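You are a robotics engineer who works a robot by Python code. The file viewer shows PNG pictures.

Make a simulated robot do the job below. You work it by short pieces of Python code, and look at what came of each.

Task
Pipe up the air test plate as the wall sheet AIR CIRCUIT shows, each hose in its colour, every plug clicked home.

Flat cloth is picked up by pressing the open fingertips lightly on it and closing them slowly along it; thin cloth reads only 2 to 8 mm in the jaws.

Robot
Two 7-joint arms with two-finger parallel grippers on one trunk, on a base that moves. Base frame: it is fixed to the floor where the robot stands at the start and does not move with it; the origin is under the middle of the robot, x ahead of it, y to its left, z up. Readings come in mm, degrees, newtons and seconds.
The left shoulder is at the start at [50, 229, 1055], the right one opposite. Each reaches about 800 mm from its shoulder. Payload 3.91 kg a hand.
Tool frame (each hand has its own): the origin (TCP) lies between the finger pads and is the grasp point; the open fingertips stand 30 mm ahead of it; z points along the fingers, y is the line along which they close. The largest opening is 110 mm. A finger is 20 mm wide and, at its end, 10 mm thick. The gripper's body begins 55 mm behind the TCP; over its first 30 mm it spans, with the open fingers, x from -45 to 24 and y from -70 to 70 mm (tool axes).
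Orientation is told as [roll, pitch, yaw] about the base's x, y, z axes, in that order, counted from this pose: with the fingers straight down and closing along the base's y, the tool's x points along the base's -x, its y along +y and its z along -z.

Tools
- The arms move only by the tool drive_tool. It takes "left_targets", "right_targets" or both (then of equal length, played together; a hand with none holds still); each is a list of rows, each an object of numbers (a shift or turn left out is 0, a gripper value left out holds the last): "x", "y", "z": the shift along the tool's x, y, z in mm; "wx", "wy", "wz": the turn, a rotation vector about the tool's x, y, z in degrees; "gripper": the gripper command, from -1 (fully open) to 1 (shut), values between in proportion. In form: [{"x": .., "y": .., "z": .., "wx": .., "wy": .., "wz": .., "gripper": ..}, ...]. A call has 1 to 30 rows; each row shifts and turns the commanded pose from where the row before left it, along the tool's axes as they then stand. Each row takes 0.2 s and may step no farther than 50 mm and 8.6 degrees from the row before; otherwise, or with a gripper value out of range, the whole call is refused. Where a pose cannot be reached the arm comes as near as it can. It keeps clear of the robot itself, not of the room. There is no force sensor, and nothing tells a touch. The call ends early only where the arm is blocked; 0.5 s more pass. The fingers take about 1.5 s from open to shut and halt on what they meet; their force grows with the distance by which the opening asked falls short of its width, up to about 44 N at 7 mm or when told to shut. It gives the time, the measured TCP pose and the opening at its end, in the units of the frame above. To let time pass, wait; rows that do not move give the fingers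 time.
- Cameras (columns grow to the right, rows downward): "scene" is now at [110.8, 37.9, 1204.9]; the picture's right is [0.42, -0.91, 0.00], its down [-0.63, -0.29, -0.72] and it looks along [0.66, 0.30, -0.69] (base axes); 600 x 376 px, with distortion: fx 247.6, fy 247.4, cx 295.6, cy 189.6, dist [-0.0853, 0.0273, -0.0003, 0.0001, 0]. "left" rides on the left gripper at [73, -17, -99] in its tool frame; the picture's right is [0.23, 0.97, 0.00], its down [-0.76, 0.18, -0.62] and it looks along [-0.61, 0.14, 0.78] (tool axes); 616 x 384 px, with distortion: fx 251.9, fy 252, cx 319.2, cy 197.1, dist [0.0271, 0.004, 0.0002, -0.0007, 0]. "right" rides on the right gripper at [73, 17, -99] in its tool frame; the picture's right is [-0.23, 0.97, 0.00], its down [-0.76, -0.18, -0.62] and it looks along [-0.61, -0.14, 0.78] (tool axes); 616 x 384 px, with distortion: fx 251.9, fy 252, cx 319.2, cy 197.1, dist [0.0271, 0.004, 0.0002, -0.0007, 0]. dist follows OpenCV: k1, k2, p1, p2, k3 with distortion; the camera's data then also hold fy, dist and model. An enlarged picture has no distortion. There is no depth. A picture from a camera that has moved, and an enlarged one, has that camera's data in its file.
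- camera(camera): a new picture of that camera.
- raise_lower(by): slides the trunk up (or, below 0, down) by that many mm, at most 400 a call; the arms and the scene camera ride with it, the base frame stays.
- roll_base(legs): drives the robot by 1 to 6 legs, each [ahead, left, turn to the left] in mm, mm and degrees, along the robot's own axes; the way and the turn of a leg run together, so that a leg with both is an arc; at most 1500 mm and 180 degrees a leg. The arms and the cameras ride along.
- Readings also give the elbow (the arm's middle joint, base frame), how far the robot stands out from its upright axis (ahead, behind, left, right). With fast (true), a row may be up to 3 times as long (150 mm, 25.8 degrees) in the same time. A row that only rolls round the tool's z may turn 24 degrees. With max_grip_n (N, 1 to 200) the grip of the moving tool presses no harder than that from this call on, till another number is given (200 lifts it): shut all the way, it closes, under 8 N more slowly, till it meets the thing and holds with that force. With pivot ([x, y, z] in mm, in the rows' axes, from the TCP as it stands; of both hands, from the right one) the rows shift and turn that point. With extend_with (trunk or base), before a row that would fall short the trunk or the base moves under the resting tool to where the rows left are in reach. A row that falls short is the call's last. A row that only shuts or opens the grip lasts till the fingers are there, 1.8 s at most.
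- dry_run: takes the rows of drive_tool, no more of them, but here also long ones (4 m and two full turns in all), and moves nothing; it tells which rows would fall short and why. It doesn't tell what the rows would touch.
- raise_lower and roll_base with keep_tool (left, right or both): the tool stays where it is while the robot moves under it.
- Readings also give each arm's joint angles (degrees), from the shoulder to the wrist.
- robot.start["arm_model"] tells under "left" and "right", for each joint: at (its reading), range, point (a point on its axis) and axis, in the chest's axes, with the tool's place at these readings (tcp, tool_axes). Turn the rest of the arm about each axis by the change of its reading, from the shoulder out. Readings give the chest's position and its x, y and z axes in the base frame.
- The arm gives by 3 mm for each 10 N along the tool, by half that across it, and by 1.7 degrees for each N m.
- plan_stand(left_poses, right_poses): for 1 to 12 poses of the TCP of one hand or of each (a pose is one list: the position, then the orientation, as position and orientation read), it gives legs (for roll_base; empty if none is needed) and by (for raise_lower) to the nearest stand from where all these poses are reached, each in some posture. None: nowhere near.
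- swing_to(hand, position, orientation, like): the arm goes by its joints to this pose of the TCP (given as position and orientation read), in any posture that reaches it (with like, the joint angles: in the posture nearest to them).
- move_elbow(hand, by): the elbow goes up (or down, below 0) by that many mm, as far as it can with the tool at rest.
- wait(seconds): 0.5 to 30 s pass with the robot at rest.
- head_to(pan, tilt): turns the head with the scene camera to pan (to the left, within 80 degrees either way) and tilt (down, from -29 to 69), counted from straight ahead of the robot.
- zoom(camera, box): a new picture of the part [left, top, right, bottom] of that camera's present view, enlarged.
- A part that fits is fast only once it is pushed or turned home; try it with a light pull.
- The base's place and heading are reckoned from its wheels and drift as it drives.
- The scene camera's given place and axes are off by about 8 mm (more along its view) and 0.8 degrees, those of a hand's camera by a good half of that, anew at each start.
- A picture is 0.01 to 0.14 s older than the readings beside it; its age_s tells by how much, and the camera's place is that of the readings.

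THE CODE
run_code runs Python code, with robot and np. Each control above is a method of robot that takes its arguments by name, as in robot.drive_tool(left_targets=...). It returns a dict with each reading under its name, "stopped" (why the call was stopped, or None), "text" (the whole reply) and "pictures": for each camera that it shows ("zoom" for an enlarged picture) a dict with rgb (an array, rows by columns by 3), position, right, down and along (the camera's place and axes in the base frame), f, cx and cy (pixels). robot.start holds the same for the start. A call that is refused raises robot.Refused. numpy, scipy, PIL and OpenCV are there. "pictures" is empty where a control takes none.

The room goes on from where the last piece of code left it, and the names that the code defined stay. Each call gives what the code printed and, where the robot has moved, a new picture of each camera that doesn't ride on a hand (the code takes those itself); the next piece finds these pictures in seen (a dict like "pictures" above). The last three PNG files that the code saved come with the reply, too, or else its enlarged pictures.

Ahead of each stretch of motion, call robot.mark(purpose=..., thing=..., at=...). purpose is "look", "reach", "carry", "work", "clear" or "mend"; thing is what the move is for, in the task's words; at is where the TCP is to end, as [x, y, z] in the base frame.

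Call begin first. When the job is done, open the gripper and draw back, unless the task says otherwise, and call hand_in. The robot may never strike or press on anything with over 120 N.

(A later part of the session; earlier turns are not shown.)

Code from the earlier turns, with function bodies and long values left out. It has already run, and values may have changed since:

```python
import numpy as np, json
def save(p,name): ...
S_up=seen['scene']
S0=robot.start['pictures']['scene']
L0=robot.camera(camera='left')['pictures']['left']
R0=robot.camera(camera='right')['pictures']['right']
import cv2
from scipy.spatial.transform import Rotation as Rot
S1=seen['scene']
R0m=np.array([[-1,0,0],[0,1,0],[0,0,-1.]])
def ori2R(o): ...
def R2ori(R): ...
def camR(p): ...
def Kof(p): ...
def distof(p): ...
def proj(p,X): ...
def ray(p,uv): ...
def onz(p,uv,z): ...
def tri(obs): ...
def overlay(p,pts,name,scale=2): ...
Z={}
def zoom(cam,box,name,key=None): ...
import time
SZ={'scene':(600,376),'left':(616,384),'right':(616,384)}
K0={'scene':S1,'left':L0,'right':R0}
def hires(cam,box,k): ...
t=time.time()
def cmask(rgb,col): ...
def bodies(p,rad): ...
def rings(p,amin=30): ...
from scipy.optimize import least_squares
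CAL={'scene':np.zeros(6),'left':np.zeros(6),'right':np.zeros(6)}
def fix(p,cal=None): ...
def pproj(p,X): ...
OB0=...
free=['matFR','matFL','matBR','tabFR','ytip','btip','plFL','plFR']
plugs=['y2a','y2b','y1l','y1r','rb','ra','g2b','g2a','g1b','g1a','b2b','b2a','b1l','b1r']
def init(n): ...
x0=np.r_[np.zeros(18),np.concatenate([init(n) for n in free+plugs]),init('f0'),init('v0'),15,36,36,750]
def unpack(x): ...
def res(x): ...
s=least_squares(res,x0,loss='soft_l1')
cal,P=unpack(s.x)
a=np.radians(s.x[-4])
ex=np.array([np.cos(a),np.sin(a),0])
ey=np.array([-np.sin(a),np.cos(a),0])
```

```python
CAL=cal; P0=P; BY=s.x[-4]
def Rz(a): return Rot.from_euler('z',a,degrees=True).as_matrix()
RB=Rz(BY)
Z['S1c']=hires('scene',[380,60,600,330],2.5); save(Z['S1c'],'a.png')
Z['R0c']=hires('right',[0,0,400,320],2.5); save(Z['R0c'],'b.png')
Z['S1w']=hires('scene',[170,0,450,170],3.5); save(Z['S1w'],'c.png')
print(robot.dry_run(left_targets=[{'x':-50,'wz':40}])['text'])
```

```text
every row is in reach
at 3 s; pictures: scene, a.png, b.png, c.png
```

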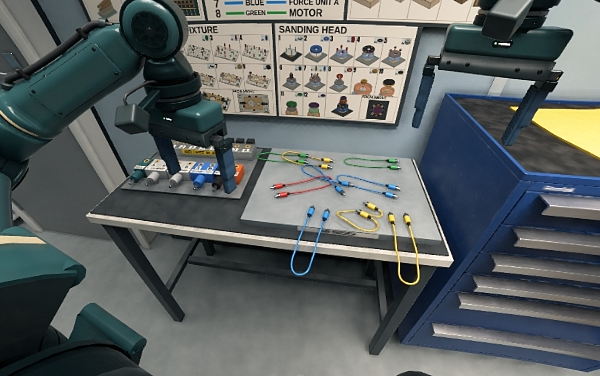

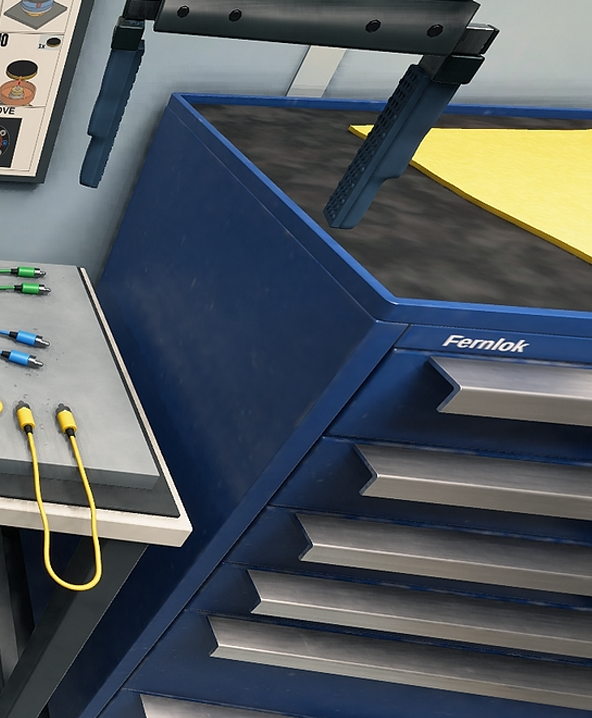

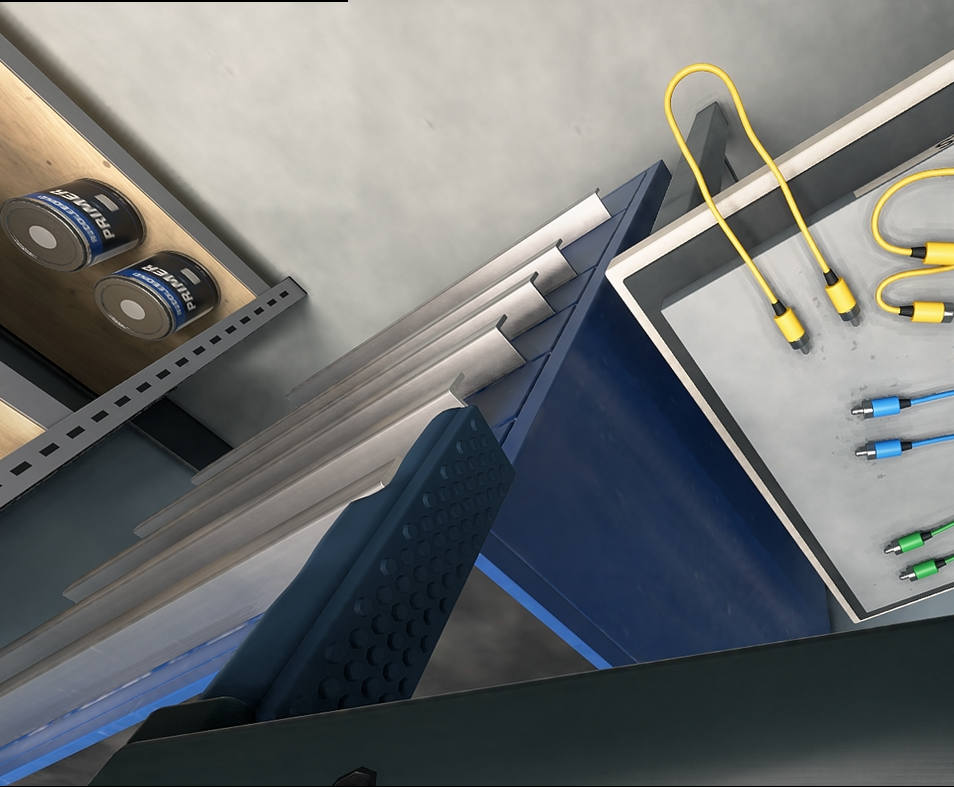

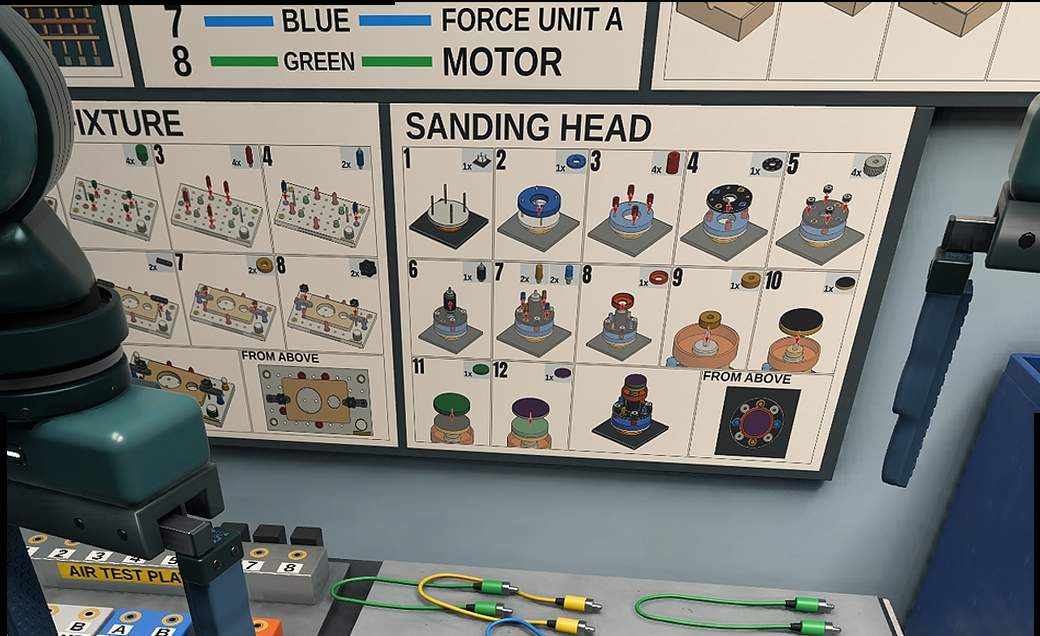

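```python
for p,c in((S_up,'scene'),(S1,'scene'),(S0,'scene'),(L0,'left'),(R0,'right')): p['cam']=c
B=lambda X: np.array(X)@RB
print('cab foot',B(onz(fix(Z['R0c']),(662,160),0)),B(onz(fix(Z['R0c']),(662,160),80)))
print('legR',B(onz(fix(Z['R0c']),(716,102),0)),'legL',B(onz(fix(Z['L0h']),(1030,22),0)),B(onz(fix(Z['L0h']),(460,57),0)))
print('shelf',B(onz(fix(Z['R0c']),(295,280),0)))
for z in(900,950,1000,1020):
    print(z,B(onz(fix(Z['S1c']),[(398,300),(175,95)],z)).ravel(),B(onz(fix(Z['R0c']),[(480,555),(610,667)],z)).ravel())
print('board',[B(tri([(fix(Z['S1w']),a),(fix(S_up),b)])[0]) for a,b in(((820,470),(398,293)),((391,103),(280,206)),((917,106),(402,208)))])
print('table FL',B(onz(fix(Z['S1p']),(43,577),727)), 'plate BR',B(onz(fix(Z['S1p']),(1171,164),739)))
AM=robot.start['arm_model']
for h in AM:
    m=AM[h]; m['A']=np.array(m['axis']);m['A']/=np.linalg.norm(m['A'],axis=1)[:,None]; m['P']=np.array(m['point']);m['q0']=np.array(m['at']);m['lim']=np.array(m['range'])
def rod(a,t):
    K=np.array([[0,-a[2],a[1]],[a[2],0,-a[0]],[-a[1],a[0],0]]); return np.eye(3)+np.sin(t)*K+(1-np.cos(t))*K@K
def fk(h,q):
    m=AM[h]; R=np.eye(3);t=np.zeros(3);ax=[];pt=[]
    for i in range(7):
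        ax.append(R@m['A'][i]);pt.append(R@m['P'][i]+t)
        Ri=rod(m['A'][i],np.radians(q[i]-m['q0'][i])); t=R@(m['P'][i]-Ri@m['P'][i])+t; R=R@Ri
    return R@np.array(m['tcp'])+t, R@np.array(m['tool_axes']).T, np.array(ax),np.array(pt)
for h in AM:
    p,R,ax,pt=fk(h,np.zeros(7)); print(h,p,R.round(2),ax.round(2),pt,sep='\n')
```

```text
cab foot [[ 524.8 -409.     0. ]] [[ 516.5 -391.8   80. ]]
legR [[ 501.  -283.8    0. ]] legL [[524.1 612.8   0. ]] [[ 498.9 -273.1    0. ]]
shelf [[  332.1 -1129.6     0. ]]
900 [ 626.4 -487.6  900.  1197.1 -496.6  900. ] [ 554.4 -445.9  900.   687.3 -450.5  900. ]
950 [ 545.7 -411.2  950.  1026.8 -418.8  950. ] [ 527.4 -394.1  950.   636.6 -398.   950. ]
1000 [ 465.  -334.8 1000.   856.5 -341.  1000. ] [ 500.4 -342.4 1000.   585.9 -345.4 1000. ]
1020 [ 432.7 -304.2 1020.   788.4 -309.8 1020. ] [ 489.6 -321.7 1020.   565.6 -324.4 1020. ]
board [array([ 928.7, -240.4,  869.2]), array([ 969.4,  164.8, 1150.6]), array([ 935.1, -241.6, 1154.6])]
table FL [[513.4 664.3 727. ]] plate BR [[923.8 228.3 739. ]]
left
[  49.8  229.  -800. ]
[[-1.  0.  0.]
 [ 0.  1.  0.]
 [-0.  0. -1.]]
[[ 0. -1.  0.]
 [ 1.  0. -0.]
 [ 0. -0.  1.]
 [-0. -1.  0.]
 [ 0.  0.  1.]
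 [-0. -1. -0.]
 [-0. -0.  1.]]
[[  50.   164.6    0. ]
 [  50.   229.     0. ]
 [  50.   229.   -93. ]
 [  70.   229.1 -310. ]
 [  49.9  229.1 -406. ]
 [  49.8  229.  -610. ]
 [  49.8  229.  -665. ]]
right
[  50.  -229.1 -799.9]
[[-1.  0.  0.]
 [ 0.  1. -0.]
 [-0. -0. -1.]]
[[ 0. -1.  0.]
 [-1.  0.  0.]
 [-0. -0. -1.]
 [-0. -1.  0.]
 [ 0. -0. -1.]
 [-0. -1.  0.]
 [ 0. -0. -1.]]
[[  50.  -164.6    0. ]
 [  50.  -229.     0. ]
 [  50.  -229.   -93. ]
 [  70.  -229.  -310. ]
 [  49.9 -229.1 -406. ]
 [  50.  -229.1 -609.9]
 [  49.9 -229.1 -664.9]]
at 3 s; pictures: none, as the robot has not moved
```

```python
import warnings; warnings.filterwarnings('ignore')
UP=np.array([0,0,1.]); SG={'left':1,'right':-1}
LIM=np.array(AM['left']['range'])
PH=np.radians(np.arange(-180,180,5.))
_q4=np.radians(np.linspace(8,150,600))
def wvec(q4): 
    c,s_=np.cos(q4),np.sin(q4); return np.stack([20-20*c+300*s_,0*c,-310-20*s_-300*c],-1)
_d=np.linalg.norm(wvec(_q4),axis=1)
def ikall(h,p,R):
    """p,R in chest frame -> q (2*n,7), elbow"""
    s_=SG[h]; S=np.array([50,229.*s_,0]); W=p-190*R[:,2]-S; d=np.linalg.norm(W)
    if d>_d[0] or d<_d[-1]: return None
    q4=np.interp(-d,-_d,_q4); w=wvec(q4); a=W/d
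    wn=w/d; e=np.array([20,0,-310.]); e1=e-wn*(e@wn); e1/=np.linalg.norm(e1)
    F0=np.c_[wn,e1,np.cross(wn,e1)]
    r1=-UP+a*a[2]; r1/=np.linalg.norm(r1); r2=np.cross(a,r1)*s_
    E=np.cos(PH)[:,None]*r1+np.sin(PH)[:,None]*r2
    F=np.stack([np.broadcast_to(a,E.shape),E,np.cross(a,E)],-1); Rs=F@F0.T
    eu=Rot.from_matrix(Rs).as_euler('YXZ',degrees=True)
    qa=np.c_[-eu[:,0],s_*eu[:,1],s_*eu[:,2]]
    Rw=(Rs@rod([0,-1,0],q4)).transpose(0,2,1)@(R@R0m.T)
    ew=Rot.from_matrix(Rw).as_euler('ZYZ',degrees=True); qw=np.c_[s_*ew[:,0],-ew[:,1],s_*ew[:,2]]
    wrap=lambda x:(x+180)%360-180
    qw2=np.c_[wrap(qw[:,0]+180),-qw[:,1],wrap(qw[:,2]+180)]
    Q=np.r_[np.c_[qa,np.full(len(PH),np.degrees(q4)),qw],np.c_[qa,np.full(len(PH),np.degrees(q4)),qw2]]
    El=S+Rs@e; return Q,np.r_[El,El]
def margin(h,Q,El):
    m=np.minimum(Q-LIM[:,0],LIM[:,1]-Q); m[:,3]=np.minimum(Q[:,3]-15,144-Q[:,3]); m=m.min(1)
    tor=(np.hypot(El[:,0],El[:,1])-260)/3   # keep elbow off the trunk
    return np.minimum(np.minimum(m,tor),(75-Q[:,1])+10)
def Rg(psi_d,th):
    d=np.array([np.cos(np.radians(psi_d)),np.sin(np.radians(psi_d)),0]); t=np.radians(th)
    z=d*np.sin(t)-UP*np.cos(t); x=d*np.cos(t)+UP*np.sin(t); return np.c_[x,np.cross(z,x),z]
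def Ri(psi,th):
    h=np.array([np.cos(np.radians(psi)),np.sin(np.radians(psi)),0]); t=np.radians(th)
    z=h*np.cos(t)-UP*np.sin(t); x=-h*np.sin(t)-UP*np.cos(t); return np.c_[x,np.cross(z,x),z]
GT=np.array([-4.8,0,24.8])
def tochest(st,p,R):
    Rc=Rz(st[2]); return (p-np.array([st[0],st[1],st[3]]))@Rc, Rc.T@R
def best(h,st,C,R):
    o=ikall(h,*tochest(st,np.array(C)-R@GT,R))
    if o is None: return -99,None,None
    m=margin(h,*o); m=np.minimum(m,(o[1][:,2]+st[3]-860)/3); i=m.argmax(); return m[i],o[0][i],o[1][i]
for h in AM:
    Q,El=ikall(h,np.array(AM[h]['tcp']),np.array(AM[h]['tool_axes']).T); i=np.abs(Q-AM[h]['q0']).max(1).argmin(); print(Q[i],El[i])
import itertools
def search(items,xs,ys,yaws,zs,top=4):
    out=[]
    for st in itertools.product(xs,ys,yaws,zs):
        m=99
        for h,C,R in items:
            m=min(m,best(h,st,C,R)[0])
            if m<0: break
        out.append((m,st))
    out.sort(key=lambda a:-a[0]); return out[:top]
t=time.time()
for psi in(70,):
  for x in(150,200,250):
    print('insP',psi,x,search([('right',(855,578,805),Ri(psi,45)),('right',(855,578,860),Ri(psi,45)),('left',(735,585,800),Ri(0,45)),('left',(690,660,880),Ri(0,45))],[x],range(200,651,50),(0,15,30,45),(1055,1130,1200)))
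print(time.time()-t)
```

```text
[  91.8   73.3  -63.1  122.   106.5 -113.6   52.3] [155.9 520.8  12.3]
[ 106.1   10.1  -71.    65.7  -83.5  116.1 -120.1] [ 344.5 -264.5   92.1]
insP 70 150 [(np.float64(31.869476951815436), (150, 500, 15, 1055)), (np.float64(31.170554508407037), (150, 350, 30, 1055)), (np.float64(27.187175264882704), (150, 350, 30, 1130)), (np.float64(25.92046183400938), (150, 450, 15, 1055))]
insP 70 200 [(np.float64(44.2723332614036), (200, 300, 30, 1055)), (np.float64(38.879705875814594), (200, 350, 30, 1055)), (np.float64(36.99406236580652), (200, 350, 30, 1130)), (np.float64(36.342215931899986), (200, 300, 30, 1130))]
insP 70 250 [(np.float64(41.54927204290338), (250, 300, 30, 1200)), (np.float64(39.33114371459237), (250, 350, 30, 1200)), (np.float64(38.67005082479575), (250, 250, 30, 1130)), (np.float64(38.29673658946903), (250, 200, 45, 1055))]
1.42215895652771
at 3 s; pictures: none, as the robot has not moved
```

```python
q=fix(Z['S1h'])
ends={'ra':((201,319),(279,302)),'rb':((181,275),(257,261)),'b1l':((398,366),(374,418)),'b1r':((473,379),(450,439)),'y1l':((785,398),(802,459)),'y1r':((866,402),(887,465)),
'y2a':((647,350),(725,385)),'y2b':((611,389),(689,427)),'b2a':((830,324),(748,300)),'b2b':((843,285),(763,261)),'b3a':((556,311),(505,266)),'b3b':((600,262),(525,247)),
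'y3a':((494,175),(426,163)),'y3b':((504,143),(437,132)),'g1a':((846,175),(773,168)),'g1b':((836,141),(765,135)),'g2a':((376,146),(310,141)),'g2b':((384,118),(320,110))}
PL={}
for n,(a_,b_) in ends.items():
    T,Rr=B(onz(q,[a_,b_],763.5)); d=T-Rr; L=np.linalg.norm(d); PL[n]=(T-d/L*30,np.degrees(np.arctan2(d[1],d[0]))); print(n,PL[n][0],round(PL[n][1]),round(L,1))
for ln,rn in(('rb','ra'),('ra','rb'),('b1l','b1r'),('y1l','y1r'),('y2b','y2a'),('b3a','b3b'),('b2a','b2b'),('y3a','y3b'),('g2a','g2b'),('g1a','g1b')):
    it=[]
    for h,n in(('left',ln),('right',rn)):
        it+=[(h,PL[n][0],Rg(PL[n][1],42)),(h,PL[n][0]+[0,0,70],Rg(PL[n][1],42))]
    for x in(200,):
        print(ln,rn,[(round(m),st) for m,st in search(it,[x],range(-250,451,50),(-45,-30,-15,0,15,30,45),(1055,1130,1200,1270),3)])
```

```text
ra [637.9  97.1 763.5] 116 45.8
rb [674.1 115.7 763.5] 114 45.9
b1l [570.7  18.8 763.5] -13 41.4
b1r [565.5 -21.4 763.5] -13 46.3
y1l [ 570.1 -190.4  763.5] 1 42.9
y1r [ 572.2 -231.2  763.5] 1 44.0
y2a [ 613.7 -147.4  763.5] 59 44.7
y2b [ 580.1 -125.8  763.5] 58 44.1
b2a [ 673.7 -196.5  763.5] -110 45.1
b2b [ 710.9 -211.1  763.5] -112 45.8
b3a [679.8 -55.3 763.5] -143 47.2
b3b [710.4 -71.3 763.5] -102 44.9
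y3a [793.9  -8.2 763.5] -101 45.3
y3b [832.7 -14.5 763.5] -100 46.1
g1a [ 817.5 -234.2  763.5] -93 45.7
g1b [ 858.1 -236.   763.5] -92 46.3
g2a [813.7  71.2 763.5] -91 44.7
g2b [852.6  68.3 763.5] -96 45.5
rb ra [(17, (200, -200, 15, 1130)), (17, (200, -50, 0, 1200)), (16, (200, 100, -15, 1200))]
ra rb [(16, (200, 0, 0, 1130)), (16, (200, -50, 0, 1130)), (16, (200, -150, 15, 1130))]
b1l b1r [(28, (200, 100, -15, 1270)), (28, (200, 50, -15, 1270)), (28, (200, 150, -15, 1270))]
y1l y1r [(27, (200, -250, 0, 1270)), (27, (200, -200, 0, 1270)), (26, (200, -200, -15, 1270))]
y2b y2a [(20, (200, -50, -30, 1270)), (20, (200, -250, 0, 1055)), (20, (200, -50, -30, 1055))]
b3a b3b [(12, (200, 150, -15, 1055)), (9, (200, 0, 0, 1055)), (4, (200, 100, -15, 1055))]
b2a b2b [(15, (200, -50, 0, 1130)), (13, (200, 100, -15, 1055)), (13, (200, -150, 15, 1130))]
y3a y3b [(-99, (200, -250, -45, 1055)), (-99, (200, -250, -45, 1130)), (-99, (200, -250, -45, 1200))]
g2a g2b [(0, (200, 200, -15, 1200)), (-3, (200, 250, -30, 1270)), (-99, (200, -250, -45, 1055))]
g1a g1b [(-5, (200, -50, -15, 1130)), (-99, (200, -250, -45, 1055)), (-99, (200, -250, -45, 1130))]
at 3 s; pictures: none, as the robot has not moved
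```

```python
for n,(a_,b_) in ends.items():
    T,Rr=B(onz(q,[a_,b_],763.5)); d=T-Rr; L=np.linalg.norm(d); PL[n]=(T-d/L*24.5,np.degrees(np.arctan2(d[1],d[0])))
HO={'r':('ra','rb'),'b1':('b1l','b1r'),'y1':('y1l','y1r'),'y2':('y2a','y2b'),'b3':('b3a','b3b'),'b2':('b2a','b2b'),'y3':('y3a','y3b'),'g2':('g2a','g2b'),'g1':('g1a','g1b')}
def evalst(st,th=42,psi=65,verbose=False):
    ms={}
    for k,(h,C,R) in dict(v0=('right',(855,578,800),Ri(psi,th)),v8=('right',(855,262,800),Ri(psi,th)),f0=('left',(735,585,800),Ri(0,th)),f8=('left',(735,266,800),Ri(0,th)),
        cR=('right',(600,200,1060),Ri(psi,th)),cL=('left',(620,270,810),Ri(-10,th))).items():
        ms[k]=best(h,st,C,R)[0]
        if ms[k]<0 and not verbose: return -1,ms
    for k,ns in HO.items():
        ms[k]=max(min(best('right',st,PL[n][0]+[0,0,dz],Rg(PL[n][1],th))[0] for dz in(0,60)) for n in ns)
        if ms[k]<0 and not verbose: return -1,ms
    return min(ms.values()),ms
for x in(150,200,250,300):
    out=[(evalst(st)[0],st) for st in itertools.product([x],range(100,501,50),(-15,0,10,20,30,40),(1055,1130,1200))]
    out.sort(key=lambda a:-a[0])
    for m,st in out[:3]: print(st,round(m),{k:round(v) for k,v in evalst(st,verbose=True)[1].items()})
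```

```text
(150, 100, -15, 1055) -1 {'v0': -99, 'v8': -99, 'f0': 34, 'f8': 24, 'cR': 29, 'cL': 0, 'r': 19, 'b1': 28, 'y1': 20, 'y2': 36, 'b3': -99, 'b2': 14, 'y3': -99, 'g2': -99, 'g1': -99}
(150, 100, -15, 1130) -1 {'v0': -99, 'v8': -99, 'f0': 33, 'f8': 31, 'cR': 30, 'cL': 9, 'r': 11, 'b1': 30, 'y1': 25, 'y2': 41, 'b3': -99, 'b2': -99, 'y3': -99, 'g2': -99, 'g1': -99}
(150, 100, -15, 1200) -1 {'v0': -99, 'v8': -99, 'f0': 40, 'f8': 39, 'cR': 30, 'cL': 20, 'r': -99, 'b1': 33, 'y1': 33, 'y2': 48, 'b3': -99, 'b2': -99, 'y3': -99, 'g2': -99, 'g1': -99}
(200, 350, 20, 1130) 0 {'v0': 34, 'v8': 35, 'f0': 50, 'f8': 0, 'cR': 3, 'cL': 14, 'r': 22, 'b1': 1, 'y1': 23, 'y2': 27, 'b3': 24, 'b2': 37, 'y3': 25, 'g2': 23, 'g1': 19}
(200, 100, -15, 1055) -1 {'v0': -99, 'v8': -99, 'f0': 32, 'f8': 13, 'cR': 33, 'cL': -99, 'r': 29, 'b1': 19, 'y1': 10, 'y2': 30, 'b3': 5, 'b2': 16, 'y3': -99, 'g2': -99, 'g1': -99}
(200, 100, -15, 1130) -1 {'v0': -99, 'v8': -99, 'f0': 30, 'f8': 21, 'cR': 32, 'cL': 2, 'r': 25, 'b1': 25, 'y1': 16, 'y2': 35, 'b3': -99, 'b2': 19, 'y3': -99, 'g2': -99, 'g1': -99}
(250, 400, 10, 1130) 3 {'v0': 35, 'v8': 35, 'f0': 31, 'f8': 5, 'cR': 3, 'cL': 13, 'r': 20, 'b1': 4, 'y1': 25, 'y2': 26, 'b3': 19, 'b2': 32, 'y3': 24, 'g2': 23, 'g1': 16}
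(250, 100, -15, 1055) -1 {'v0': -99, 'v8': -99, 'f0': 29, 'f8': 4, 'cR': 32, 'cL': -99, 'r': 36, 'b1': 11, 'y1': 1, 'y2': 24, 'b3': 11, 'b2': 17, 'y3': -99, 'g2': -99, 'g1': 14}
(250, 100, -15, 1130) -1 {'v0': -99, 'v8': -99, 'f0': 25, 'f8': 13, 'cR': 27, 'cL': -4, 'r': 33, 'b1': 17, 'y1': 8, 'y2': 29, 'b3': 11, 'b2': 19, 'y3': -99, 'g2': -99, 'g1': -99}
(300, 450, 0, 1130) 4 {'v0': 34, 'v8': 38, 'f0': 17, 'f8': 5, 'cR': 6, 'cL': 8, 'r': 20, 'b1': 9, 'y1': 29, 'y2': 24, 'b3': 20, 'b2': 30, 'y3': 26, 'g2': 23, 'g1': 4}
(300, 450, 0, 1055) 2 {'v0': 37, 'v8': 30, 'f0': 8, 'f8': 5, 'cR': 12, 'cL': 4, 'r': 20, 'b1': 2, 'y1': 30, 'y2': 23, 'b3': 17, 'b2': 29, 'y3': 20, 'g2': 20, 'g1': 25}
(300, 400, 0, 1130) 0 {'v0': 25, 'v8': 40, 'f0': 14, 'f8': 15, 'cR': 0, 'cL': 11, 'r': 23, 'b1': 1, 'y1': 25, 'y2': 26, 'b3': 19, 'b2': 23, 'y3': 23, 'g2': 23, 'g1': 27}
at 3 s; pictures: none, as the robot has not moved
```

```python
def evalst(st,th=42,verbose=False,skip=()):
    ms={};arg={}
    def put(k,opts):
        if k in skip: return True
        v=[(f(),a) for a,f in opts]; m,a=max(v,key=lambda t:t[0]); ms[k]=m;arg[k]=a; return m>=0 or verbose
    for k,y in(('v0',578),('v8',262)):
        if not put(k,[(ps,lambda ps=ps:best('right',st,(855,y,800),Ri(ps,th))[0]) for ps in(60,70)]): return -1,ms,arg
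    for k,ns in HO.items():
        if not put(k,[(n,lambda n=n:min(best('right',st,PL[n][0]+[0,0,dz],Rg(PL[n][1],th))[0] for dz in(0,60))) for n in ns]): return -1,ms,arg
    for k,y in(('f0',585),('f8',266)):
        if not put(k,[(ps,lambda ps=ps:best('left',st,(735,y,800),Ri(ps,th))[0]) for ps in(-30,-15,0)]): return -1,ms,arg
    put('catch',[((x,y),lambda x=x,y=y:min(best('right',st,(x,y-60,1060),Ri(60,th))[0],best('left',st,(x,y,820),Ri(-30,th))[0])) for x,y in((600,300),(600,400),(600,500),(680,150),(680,250),(700,400))])
    return min(ms.values()),ms,arg
for x in(150,180,210,250):
    out=[(evalst(st,skip=('b1',))[0],st) for st in itertools.product([x],range(200,501,50),(0,10,20,30),(1055,1110,1165))]
    out.sort(key=lambda a:-a[0])
    for m,st in out[:3]:
        e=evalst(st,verbose=True); print(st,round(m),{k:(round(v),e[2][k]) for k,v in e[1].items()})
```

```text
(150, 250, 30, 1055) 11 {'v0': (15, 60), 'v8': (27, 70), 'r': (21, 'ra'), 'b1': (-99, 'b1l'), 'y1': (25, 'y1r'), 'y2': (33, 'y2a'), 'b3': (25, 'b3a'), 'b2': (35, 'b2b'), 'y3': (24, 'y3b'), 'g2': (22, 'g2b'), 'g1': (39, 'g1a'), 'f0': (43, -15), 'f8': (11, -30), 'catch': (30, (700, 400))}
(150, 300, 30, 1055) 3 {'v0': (34, 60), 'v8': (25, 70), 'r': (21, 'rb'), 'b1': (-99, 'b1l'), 'y1': (29, 'y1r'), 'y2': (29, 'y2b'), 'b3': (30, 'b3a'), 'b2': (42, 'b2b'), 'y3': (28, 'y3b'), 'g2': (24, 'g2b'), 'g1': (30, 'g1a'), 'f0': (40, -15), 'f8': (3, -30), 'catch': (26, (700, 400))}
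(150, 300, 30, 1110) 1 {'v0': (26, 60), 'v8': (31, 70), 'r': (21, 'ra'), 'b1': (-3, 'b1r'), 'y1': (26, 'y1l'), 'y2': (25, 'y2b'), 'b3': (30, 'b3a'), 'b2': (42, 'b2b'), 'y3': (29, 'y3b'), 'g2': (20, 'g2a'), 'g1': (20, 'g1a'), 'f0': (37, -15), 'f8': (1, -30), 'catch': (22, (700, 400))}
(180, 300, 20, 1055) 18 {'v0': (25, 60), 'v8': (31, 70), 'r': (20, 'ra'), 'b1': (-99, 'b1l'), 'y1': (30, 'y1r'), 'y2': (31, 'y2b'), 'b3': (20, 'b3a'), 'b2': (31, 'b2b'), 'y3': (20, 'y3b'), 'g2': (18, 'g2b'), 'g1': (34, 'g1a'), 'f0': (48, -15), 'f8': (21, -30), 'catch': (28, (700, 400))}
(180, 250, 30, 1055) 16 {'v0': (31, 60), 'v8': (24, 70), 'r': (21, 'ra'), 'b1': (-99, 'b1l'), 'y1': (22, 'y1r'), 'y2': (32, 'y2a'), 'b3': (23, 'b3a'), 'b2': (33, 'b2b'), 'y3': (21, 'y3b'), 'g2': (17, 'g2b'), 'g1': (40, 'g1a'), 'f0': (48, -15), 'f8': (16, -30), 'catch': (24, (700, 400))}
(180, 250, 30, 1110) 15 {'v0': (23, 60), 'v8': (30, 70), 'r': (25, 'rb'), 'b1': (-99, 'b1l'), 'y1': (25, 'y1r'), 'y2': (27, 'y2b'), 'b3': (23, 'b3a'), 'b2': (33, 'b2b'), 'y3': (22, 'y3b'), 'g2': (19, 'g2a'), 'g1': (40, 'g1a'), 'f0': (46, -15), 'f8': (15, -30), 'catch': (19, (700, 400))}
(210, 300, 20, 1110) 18 {'v0': (29, 60), 'v8': (34, 70), 'r': (23, 'rb'), 'b1': (-99, 'b1l'), 'y1': (27, 'y1r'), 'y2': (25, 'y2b'), 'b3': (19, 'b3a'), 'b2': (29, 'b2b'), 'y3': (21, 'y3b'), 'g2': (20, 'g2a'), 'g1': (36, 'g1a'), 'f0': (46, 0), 'f8': (23, -30), 'catch': (18, (700, 400))}
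(210, 350, 10, 1055) 17 {'v0': (24, 60), 'v8': (38, 70), 'r': (20, 'rb'), 'b1': (-99, 'b1l'), 'y1': (30, 'y1r'), 'y2': (25, 'y2b'), 'b3': (17, 'b3a'), 'b2': (28, 'b2b'), 'y3': (19, 'y3b'), 'g2': (19, 'g2b'), 'g1': (23, 'g1a'), 'f0': (33, -30), 'f8': (27, -30), 'catch': (28, (700, 400))}
(210, 300, 20, 1055) 16 {'v0': (32, 60), 'v8': (29, 70), 'r': (19, 'ra'), 'b1': (-99, 'b1l'), 'y1': (28, 'y1r'), 'y2': (33, 'y2b'), 'b3': (19, 'b3a'), 'b2': (29, 'b2b'), 'y3': (17, 'y3b'), 'g2': (16, 'g2a'), 'g1': (35, 'g1a'), 'f0': (43, -15), 'f8': (23, -30), 'catch': (22, (700, 400))}
(250, 400, 10, 1055) 18 {'v0': (39, 60), 'v8': (29, 70), 'r': (20, 'ra'), 'b1': (-3, 'b1r'), 'y1': (35, 'y1l'), 'y2': (28, 'y2b'), 'b3': (19, 'b3a'), 'b2': (32, 'b2b'), 'y3': (18, 'y3b'), 'g2': (19, 'g2b'), 'g1': (31, 'g1a'), 'f0': (28, -30), 'f8': (19, -30), 'catch': (19, (700, 400))}
(250, 400, 10, 1110) 16 {'v0': (37, 60), 'v8': (34, 70), 'r': (21, 'ra'), 'b1': (1, 'b1r'), 'y1': (25, 'y1l'), 'y2': (26, 'y2b'), 'b3': (20, 'b3a'), 'b2': (33, 'b2b'), 'y3': (22, 'y3b'), 'g2': (23, 'g2b'), 'g1': (22, 'g1a'), 'f0': (33, -30), 'f8': (19, -30), 'catch': (16, (680, 250))}
(250, 300, 10, 1110) 15 {'v0': (15, 60), 'v8': (40, 70), 'r': (25, 'rb'), 'b1': (-99, 'b1l'), 'y1': (26, 'y1r'), 'y2': (25, 'y2a'), 'b3': (16, 'b3b'), 'b2': (20, 'b2b'), 'y3': (20, 'y3b'), 'g2': (19, 'g2a'), 'g1': (26, 'g1b'), 'f0': (30, -30), 'f8': (37, -30), 'catch': (19, (700, 400))}
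at 3 s; pictures: none, as the robot has not moved
```

```python
robot.mark(purpose='look',thing='floor beside the bench',at=[337.7,316.6,1002.1])
r=robot.head_to(pan=75,tilt=35)
```

```text
at 4 s; pictures: scene
```

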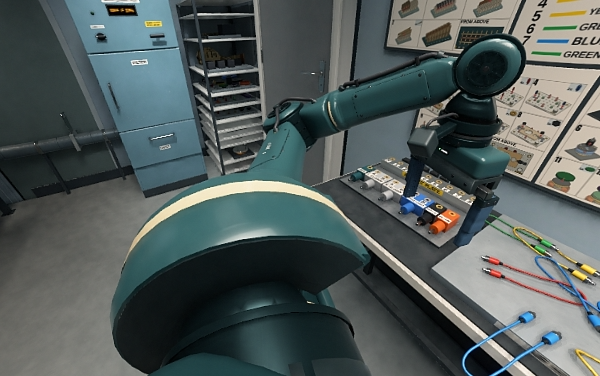

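```python
Z['S2p']=hires('scene',[335,150,480,255],6); save(Z['S2p'],'a.png')
ST=(190,310,20)
D=RB@np.array([ST[0],ST[1],0])-np.array([2.8,-2.3,0]); print(D)
robot.mark(purpose='reach',thing='stand at the air test plate',at=list(RB@np.array([690,438,1091.])))
r=robot.roll_base(legs=[[float(D[0]),float(D[1]),0],[0,0,float(ST[2]+BY-0.1)]]); print(r['text'])
r=robot.head_to(pan=-28,tilt=42); LAST=r
```

```text
[ 83.3 355.6   0. ]
t: 9.9
left_position: [150.9, 814.0, 1003.7]
left_orientation: [0.0, 0.1, 38.0]
left_finger_gap: 110.0
left_joint angles: [87.2, 72.5, -57.8, 122.0, 105.9, -115.1, 52.8]
left_elbow: [-112.9, 863.8, 1061.8]
right_position: [497.9, 629.8, 1091.5]
right_orientation: [0.1, -0.1, 38.0]
right_finger_gap: 110.3
right_joint angles: [107.0, 10.3, -72.6, 65.7, -82.1, 115.2, -120.2]
right_elbow: [514.4, 358.9, 1150.0]
trunk travel left (down, up): [-275.0, 228.0]
robot x, y, heading: [78.5, 358.2, 37.9]
stands out: [543.0, 295.0, 588.0, 337.0]
chest position: [79.7, 356.9, 1055.4]
chest axes: [[0.7883, 0.6153, 0.0], [-0.6153, 0.7883, 0.0001], [0.0001, -0.0001, 1.0]]
head pan, tilt: [75.0, 34.9]
at 12 s; pictures: scene, a.png
```

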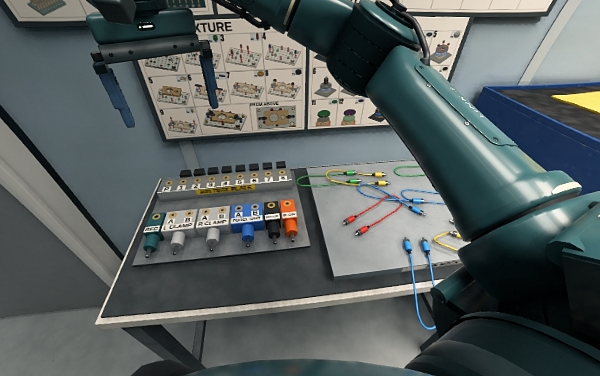

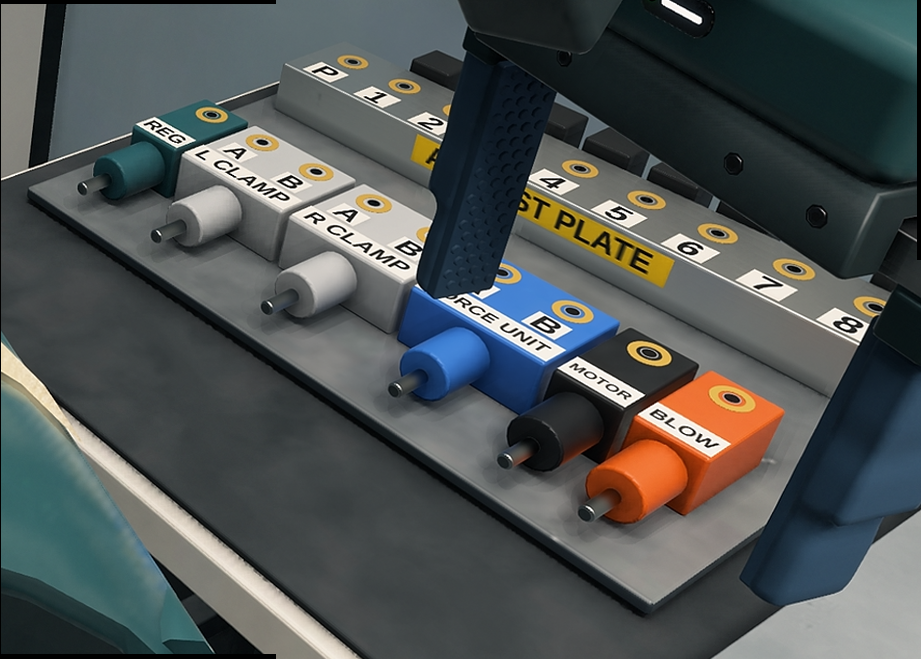

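```python
Z['S3p']=hires('scene',[125,150,320,275],6); save(Z['S3p'],'a.png')
Z['S3h']=hires('scene',[290,155,470,285],6); save(Z['S3h'],'b.png')
Z['R1']=hires('right',[0,0,616,300],2.2); save(Z['R1'],'c.png')
for k in('S3p','S2p','R1'):
    print(k,[(a,b) for a,b in rings(Z[k])])
print(bodies(Z['S3h'],9))
```

```text
S3p [(array([212.2, 413.7]), array([31.8, 55.9])), (array([293.7, 206.5]), array([24.8, 46.6])), (array([318. , 402.9]), array([32., 54.])), (array([384.4, 198.1]), array([25.4, 45.8])), (array([422.5, 392.1]), array([32.4, 52.2])), (array([473.9, 190.1]), array([25.7, 44.7])), (array([525.6, 381.4]), array([32.6, 50.8])), (array([562.2, 182.1]), array([25.9, 43.8])), (array([627.2, 370.8]), array([33. , 49.4])), (array([649.6, 174.1]), array([26. , 42.9])), (array([727.5, 360.5]), array([31.5, 46.9])), (array([736.1, 166.2]), array([26.2, 42.3])), (array([821.4, 158.4]), array([25.9, 41.9])), (array([826.4, 350.2]), array([31.5, 45.9])), (array([905.9, 150.7]), array([26. , 41.2])), (array([924. , 339.8]), array([33.4, 47.1])), (array([989.1, 143.1]), array([25.6, 41.2])), (array([1020.2,  329.7]), array([30.5, 43.9]))]
S2p [(array([211.4, 114.6]), array([15.5, 32.6])), (array([261.8, 142.2]), array([16.3, 33.9])), (array([315.7, 171.6]), array([17.1, 35.7])), (array([352.2,  61.6]), array([13.8, 31.7])), (array([373.4, 203. ]), array([18. , 37.2])), (array([404.2,  86. ]), array([14.7, 34. ])), (array([572.1, 311.3]), array([19.4, 41.8])), (array([579.8, 168.6]), array([17.3, 38.9])), (array([646. , 199.6]), array([18.1, 40.9])), (array([649. , 353.2]), array([22.9, 47. ])), (array([717.2, 233.1]), array([18.9, 43. ])), (array([731.6, 398.4]), array([21.5, 47. ])), (array([793.3, 269. ]), array([19.8, 45.6]))]
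R1 [(array([397.5, 191.9]), array([22.4, 29.9])), (array([456.4, 198.7]), array([25.9, 32. ])), (array([473.7, 354.1]), array([18.9, 24.6])), (array([514.6, 205.4]), array([23.8, 28.2])), (array([521.9, 358.5]), array([19.3, 23.8])), (array([569.2, 363. ]), array([19.1, 23.3])), (array([571.7, 211.9]), array([24.2, 26.8])), (array([616.2, 367.2]), array([19.1, 22.8])), (array([627.8, 218.3]), array([26. , 26.9])), (array([662.5, 371.5]), array([18.7, 22.5])), (array([683.1, 224.5]), array([25.8, 26.6])), (array([707.8, 375.6]), array([18.5, 22.4])), (array([737.3, 230.9]), array([24.8, 27.1])), (array([752.8, 379.7]), array([18.2, 22.2])), (array([790.6, 237. ]), array([24. , 27.5])), (array([797.2, 383.8]), array([17.6, 22.5])), (array([843.1, 243. ]), array([23.4, 28.1]))]
[('yellow', array([535.6, 125. ]), np.int32(1190)), ('yellow', array([557.3, 176.9]), np.int32(1291)), ('yellow', array([1046.5,  507.4]), np.int32(541)), ('red', array([371.6, 392.5]), np.int32(1416)), ('red', array([448.9, 457. ]), np.int32(1550)), ('green', array([361.2, 115.2]), np.int32(1048)), ('green', array([382.7, 164.9]), np.int32(1066)), ('blue', array([769.8, 339.9]), np.int32(1527)), ('blue', array([719.3, 558.7]), np.int32(2095)), ('blue', array([834.2, 565.6]), np.int32(2274))]
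at 12 s; pictures: a.png, b.png, c.png
```

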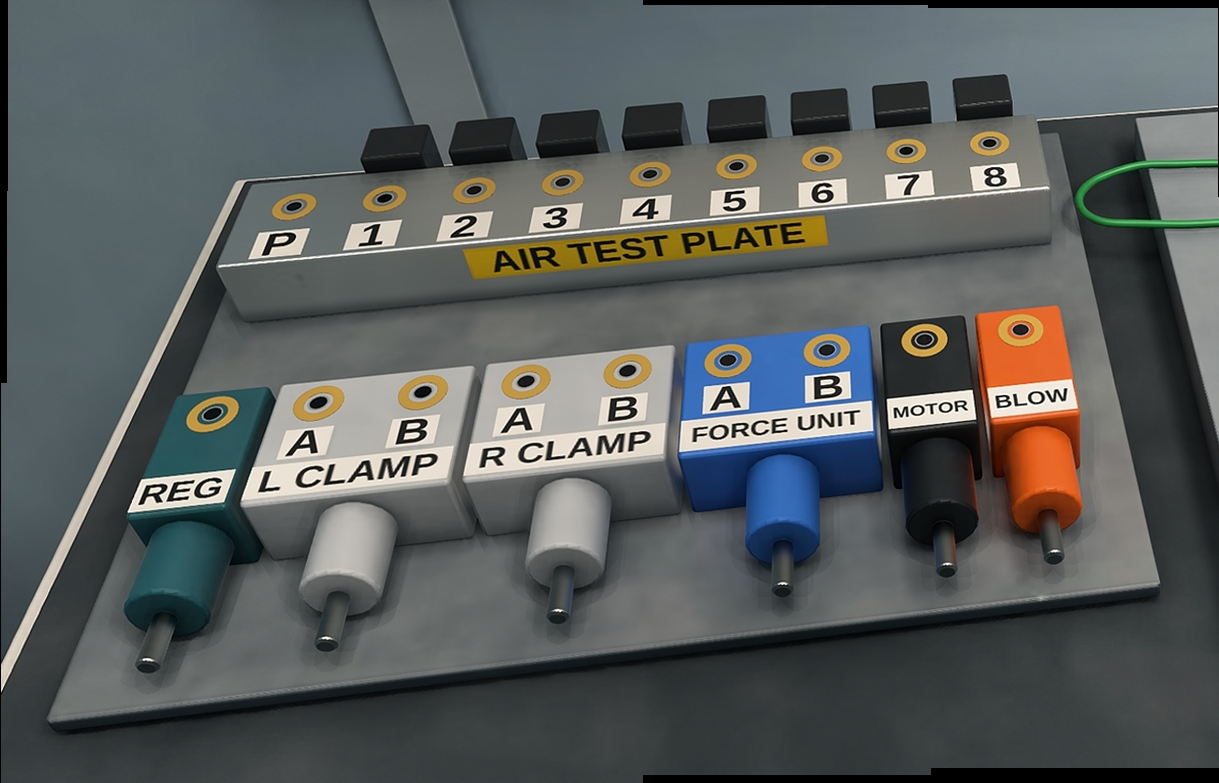

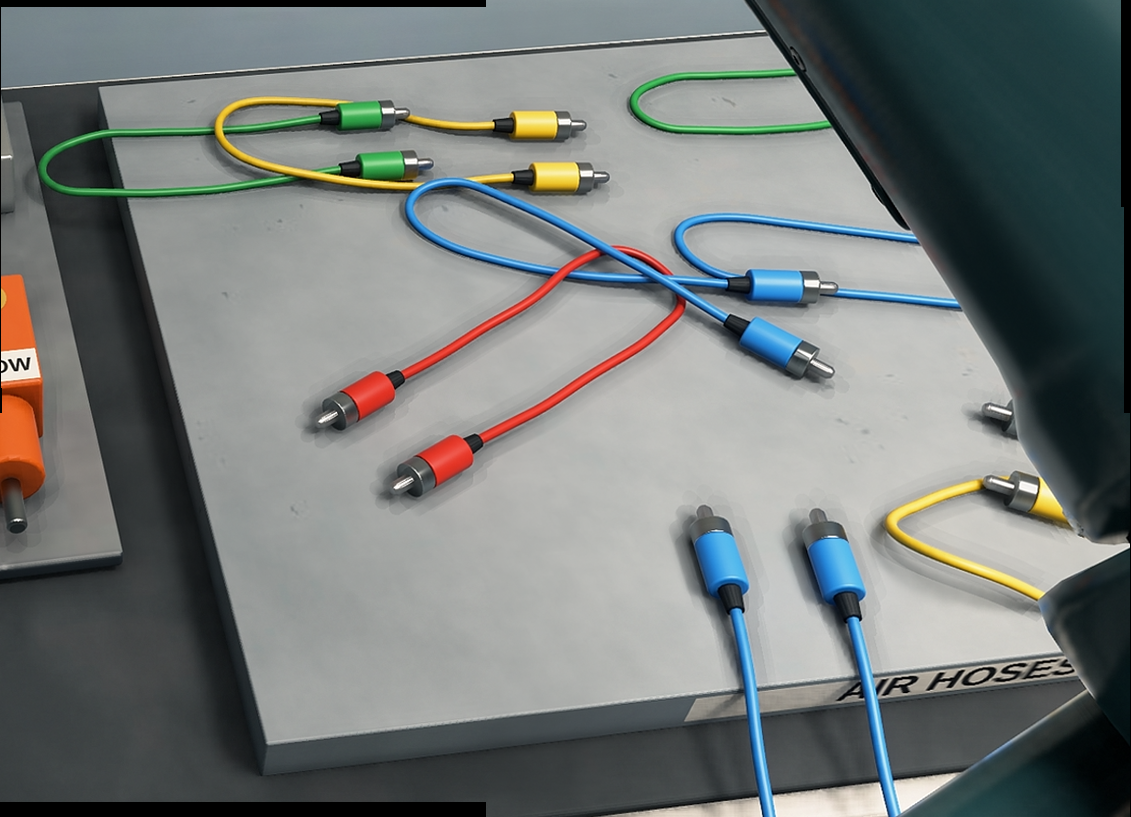

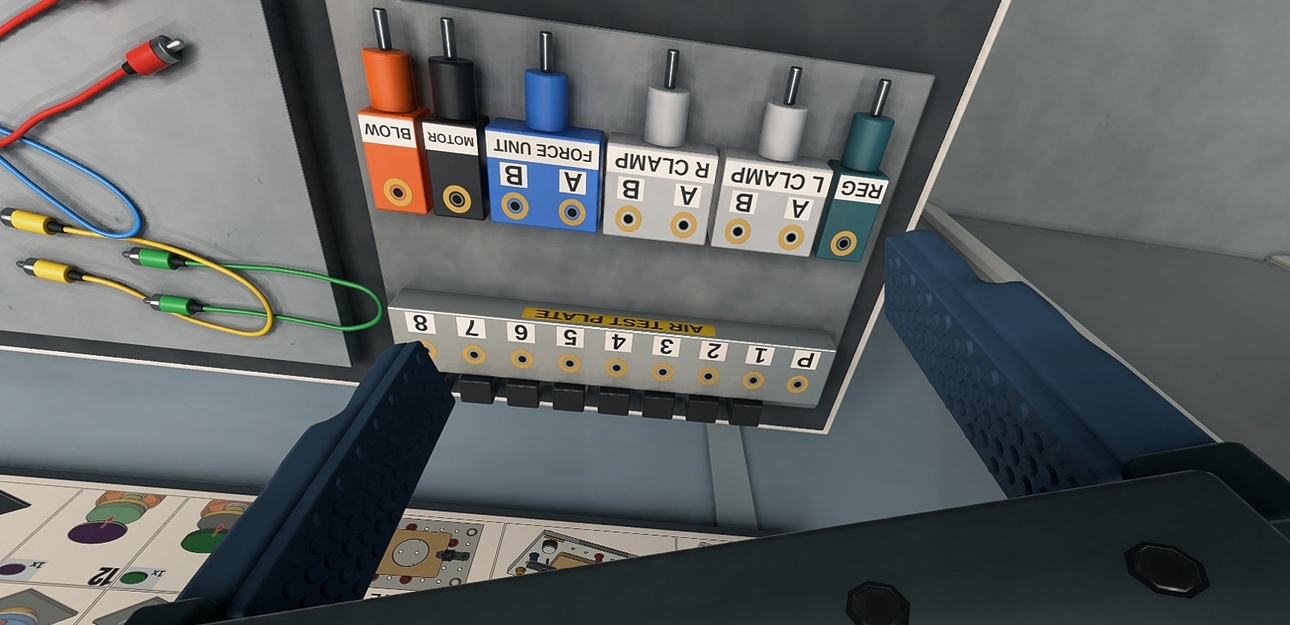

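```python
OBS={k:dict(v) for k,v in OB0.items()}
STAND0={'S1h','R0h','L0h','S1p','S2p'}
GRP={'S1h':'S1','S1p':'S1','S3p':'S3','S3h':'S3'}
def rl(k): return [a for a,b in rings(Z[k])]
r3=rl('S3p'); fr=[a for a in r3 if a[1]>300]; bk=[a for a in r3 if a[1]<300]
OBS['S3p']={**{'f%d'%i:a for i,a in enumerate(fr)},**{'v%d'%i:a for i,a in enumerate(bk)},'plFL':(48,724),'plFR':(1159,585)}
r3=rl('R1'); fr=[a for a in r3 if a[1]<300][::-1]; bk=[a for a in r3 if a[1]>300][::-1]
OBS['R1']={**{'f%d'%i:a for i,a in enumerate(fr)},**{'v%d'%i:a for i,a in enumerate(bk)}}
OBS['S2p']=dict(zip('f0 f1 f2 v0 f3 v1 f6 v4 v5 f7 v6 f8 v7'.split(),rl('S2p')))
OBS['S3h']=dict(rb=(371.6,392.5),ra=(448.9,457),g2b=(361.2,115.2),g2a=(382.7,164.9),b1l=(719.3,558.7),b1r=(834.2,565.6),matFL=(265,744))
for k in('S1h','L0h'):
    for n in('ytip','btip'): OBS[k].pop(n,None)
def fix2(p,c,nz=None,dr=None):
    R=camR(p); pos=np.array(p['position'])+c[:3]@R; R2=rod_v(c[3:]).T@R
    if nz is not None: pos=pos+nz[:3]; R2=R2@rod_v(nz[3:]).T
    if dr is not None: Rd=rod([0,0,1],np.radians(dr[2])); pos=Rd@pos+[dr[0],dr[1],0]; R2=R2@Rd.T
    return dict(position=pos,right=R2[0],down=R2[1],along=R2[2],f=p['f'],cx=p['cx'],cy=p['cy'])
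def rod_v(v):
    n=np.linalg.norm(v); return rod(v/n,np.radians(n)) if n>1e-12 else np.eye(3)
PT=dict(P0); PLATE=np.r_[P0['f0'],P0['v0'],BY,40.]
def ports(pl):
    a=np.radians(pl[6]); e=np.array([np.sin(a),-np.cos(a),0]); o={}
    for i in range(9): o['f%d'%i]=pl[:3]+e*i*pl[7]; o['v%d'%i]=pl[3:6]+e*i*pl[7]
    return o
def BA(verbose=True):
    global CAL,PLATE,PT,ZPLUG,NZ,DR
    names=sorted({n for o in OBS.values() for n in o if not(len(n)==2 and n[0] in'fv')}); grps=sorted({GRP.get(k,k) for k in OBS})
    for n in names:
        if n not in PT:
            k=[k for k in OBS if n in OBS[k]][0]; PT[n]=onz(fix(Z[k]),OBS[k][n],763)[0]
    x0=np.r_[CAL['scene'],CAL['left'],CAL['right'],PLATE,0,0,0,763,np.zeros(6*len(grps)),np.concatenate([PT[n] for n in names])]
    def un(x):
        cal=dict(scene=x[:6],left=x[6:12],right=x[12:18]); P=ports(x[18:26]); o=30+6*len(grps)
        for i,n in enumerate(names): P[n]=x[o+3*i:o+3*i+3]
        return cal,P,{g:x[30+6*i:36+6*i] for i,g in enumerate(grps)}
    def res(x,rep=False):
        cal,P,nz=un(x); r=[]
        for k,o in OBS.items():
            q=fix2(Z[k],cal[Z[k]['cam']],nz[GRP.get(k,k)],x[26:29] if k in STAND0 else None)
            e=(pproj(q,np.array([P[n] for n in o]))-np.array(list(o.values())))/q['f']*1000
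            w=np.array([0.6 if(len(n)==2 and n[0] in'fv') else 2.5 for n in o]); r.append((e/w[:,None]).ravel())
            if rep: print(k,'rms mrad %.2f'%np.sqrt((e**2).mean()),'nz',np.round(nz[GRP.get(k,k)]*[1,1,1,10,10,10],1))
        r+=[x[:6]/[5,5,12,.5,.5,.5],x[6:12]/[3,3,10,.35,.35,.35],x[12:18]/[3,3,10,.35,.35,.35],x[26:29]/[15,15,1]]
        r+=[v/[.6,.6,.6,.07,.07,.07] for v in nz.values()]
        r.append([(P[n][2]-x[29])/0.7 for n in names if n[0] in'rygb']+[(P['matFR'][2]-P['matFL'][2])/.3,(P['matFR'][2]-P['matBR'][2])/.3,(P['plFR'][2]-P['plFL'][2])/.3])
        return np.concatenate(r)
    s=least_squares(res,x0,loss='soft_l1',x_scale='jac',max_nfev=40); CAL,PT,NZ=un(s.x); PLATE=s.x[18:26]; ZPLUG=s.x[29]; DR=s.x[26:29]
    sd=np.sqrt(np.diag(np.linalg.inv(s.jac.T@s.jac)))
    if verbose: res(s.x,True)
    with np.printoptions(precision=2):
        print(CAL,'\nsd',sd[:30]); print('plate',PLATE,'drift',DR,'zplug',ZPLUG,'mat',PT['matFL'][2],'cost',s.cost)
BA()
```

```text
S1h rms mrad 0.79 nz [-0.1 -0.2  0.1 -0.1 -0.  -0.1]
R0h rms mrad 0.84 nz [ 0.1  0.1 -0.2 -0.1  0.1 -0.1]
L0h rms mrad 0.76 nz [-0.   0.   0.   0.1 -0.1 -0.1]
S1p rms mrad 0.41 nz [-0.1 -0.2  0.1 -0.1 -0.  -0.1]
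S3p rms mrad 0.20 nz [ 0.1  0.1 -0.1  0.1 -0.  -0.1]
R1 rms mrad 0.15 nz [-0.1 -0.1  0.1  0.2  0.1  0.1]
S2p rms mrad 0.07 nz [-0.   0.   0.   0.1  0.   0.2]
S3h rms mrad 0.86 nz [ 0.1  0.1 -0.1  0.1 -0.  -0.1]
{'scene': array([ 1.26, -2.82, -8.11,  0.67, -0.09,  0.37]), 'left': array([  1.26,  -0.06, -10.82,  -0.26,   0.02,   0.27]), 'right': array([ 2.05, -1.61, 12.83,  0.37,  0.29,  0.45])} 
sd [1.29 3.21 3.59 0.12 0.21 0.17 2.69 2.23 6.25 0.2  0.18 0.21 2.08 2.66 6.16 0.19 0.2  0.22 5.42 4.57 8.62 6.85 5.04 8.67 0.27 0.46 2.49 4.34 0.11 8.8 ]
plate [519.29 791.99 782.52 641.8  831.74 782.42  18.01  39.91] drift [4.38 1.86 0.62] zplug 767.3594566263735 mat 758.2712876885143 cost 13.745178282402911
at 12 s; pictures: none, as the robot has not moved
```

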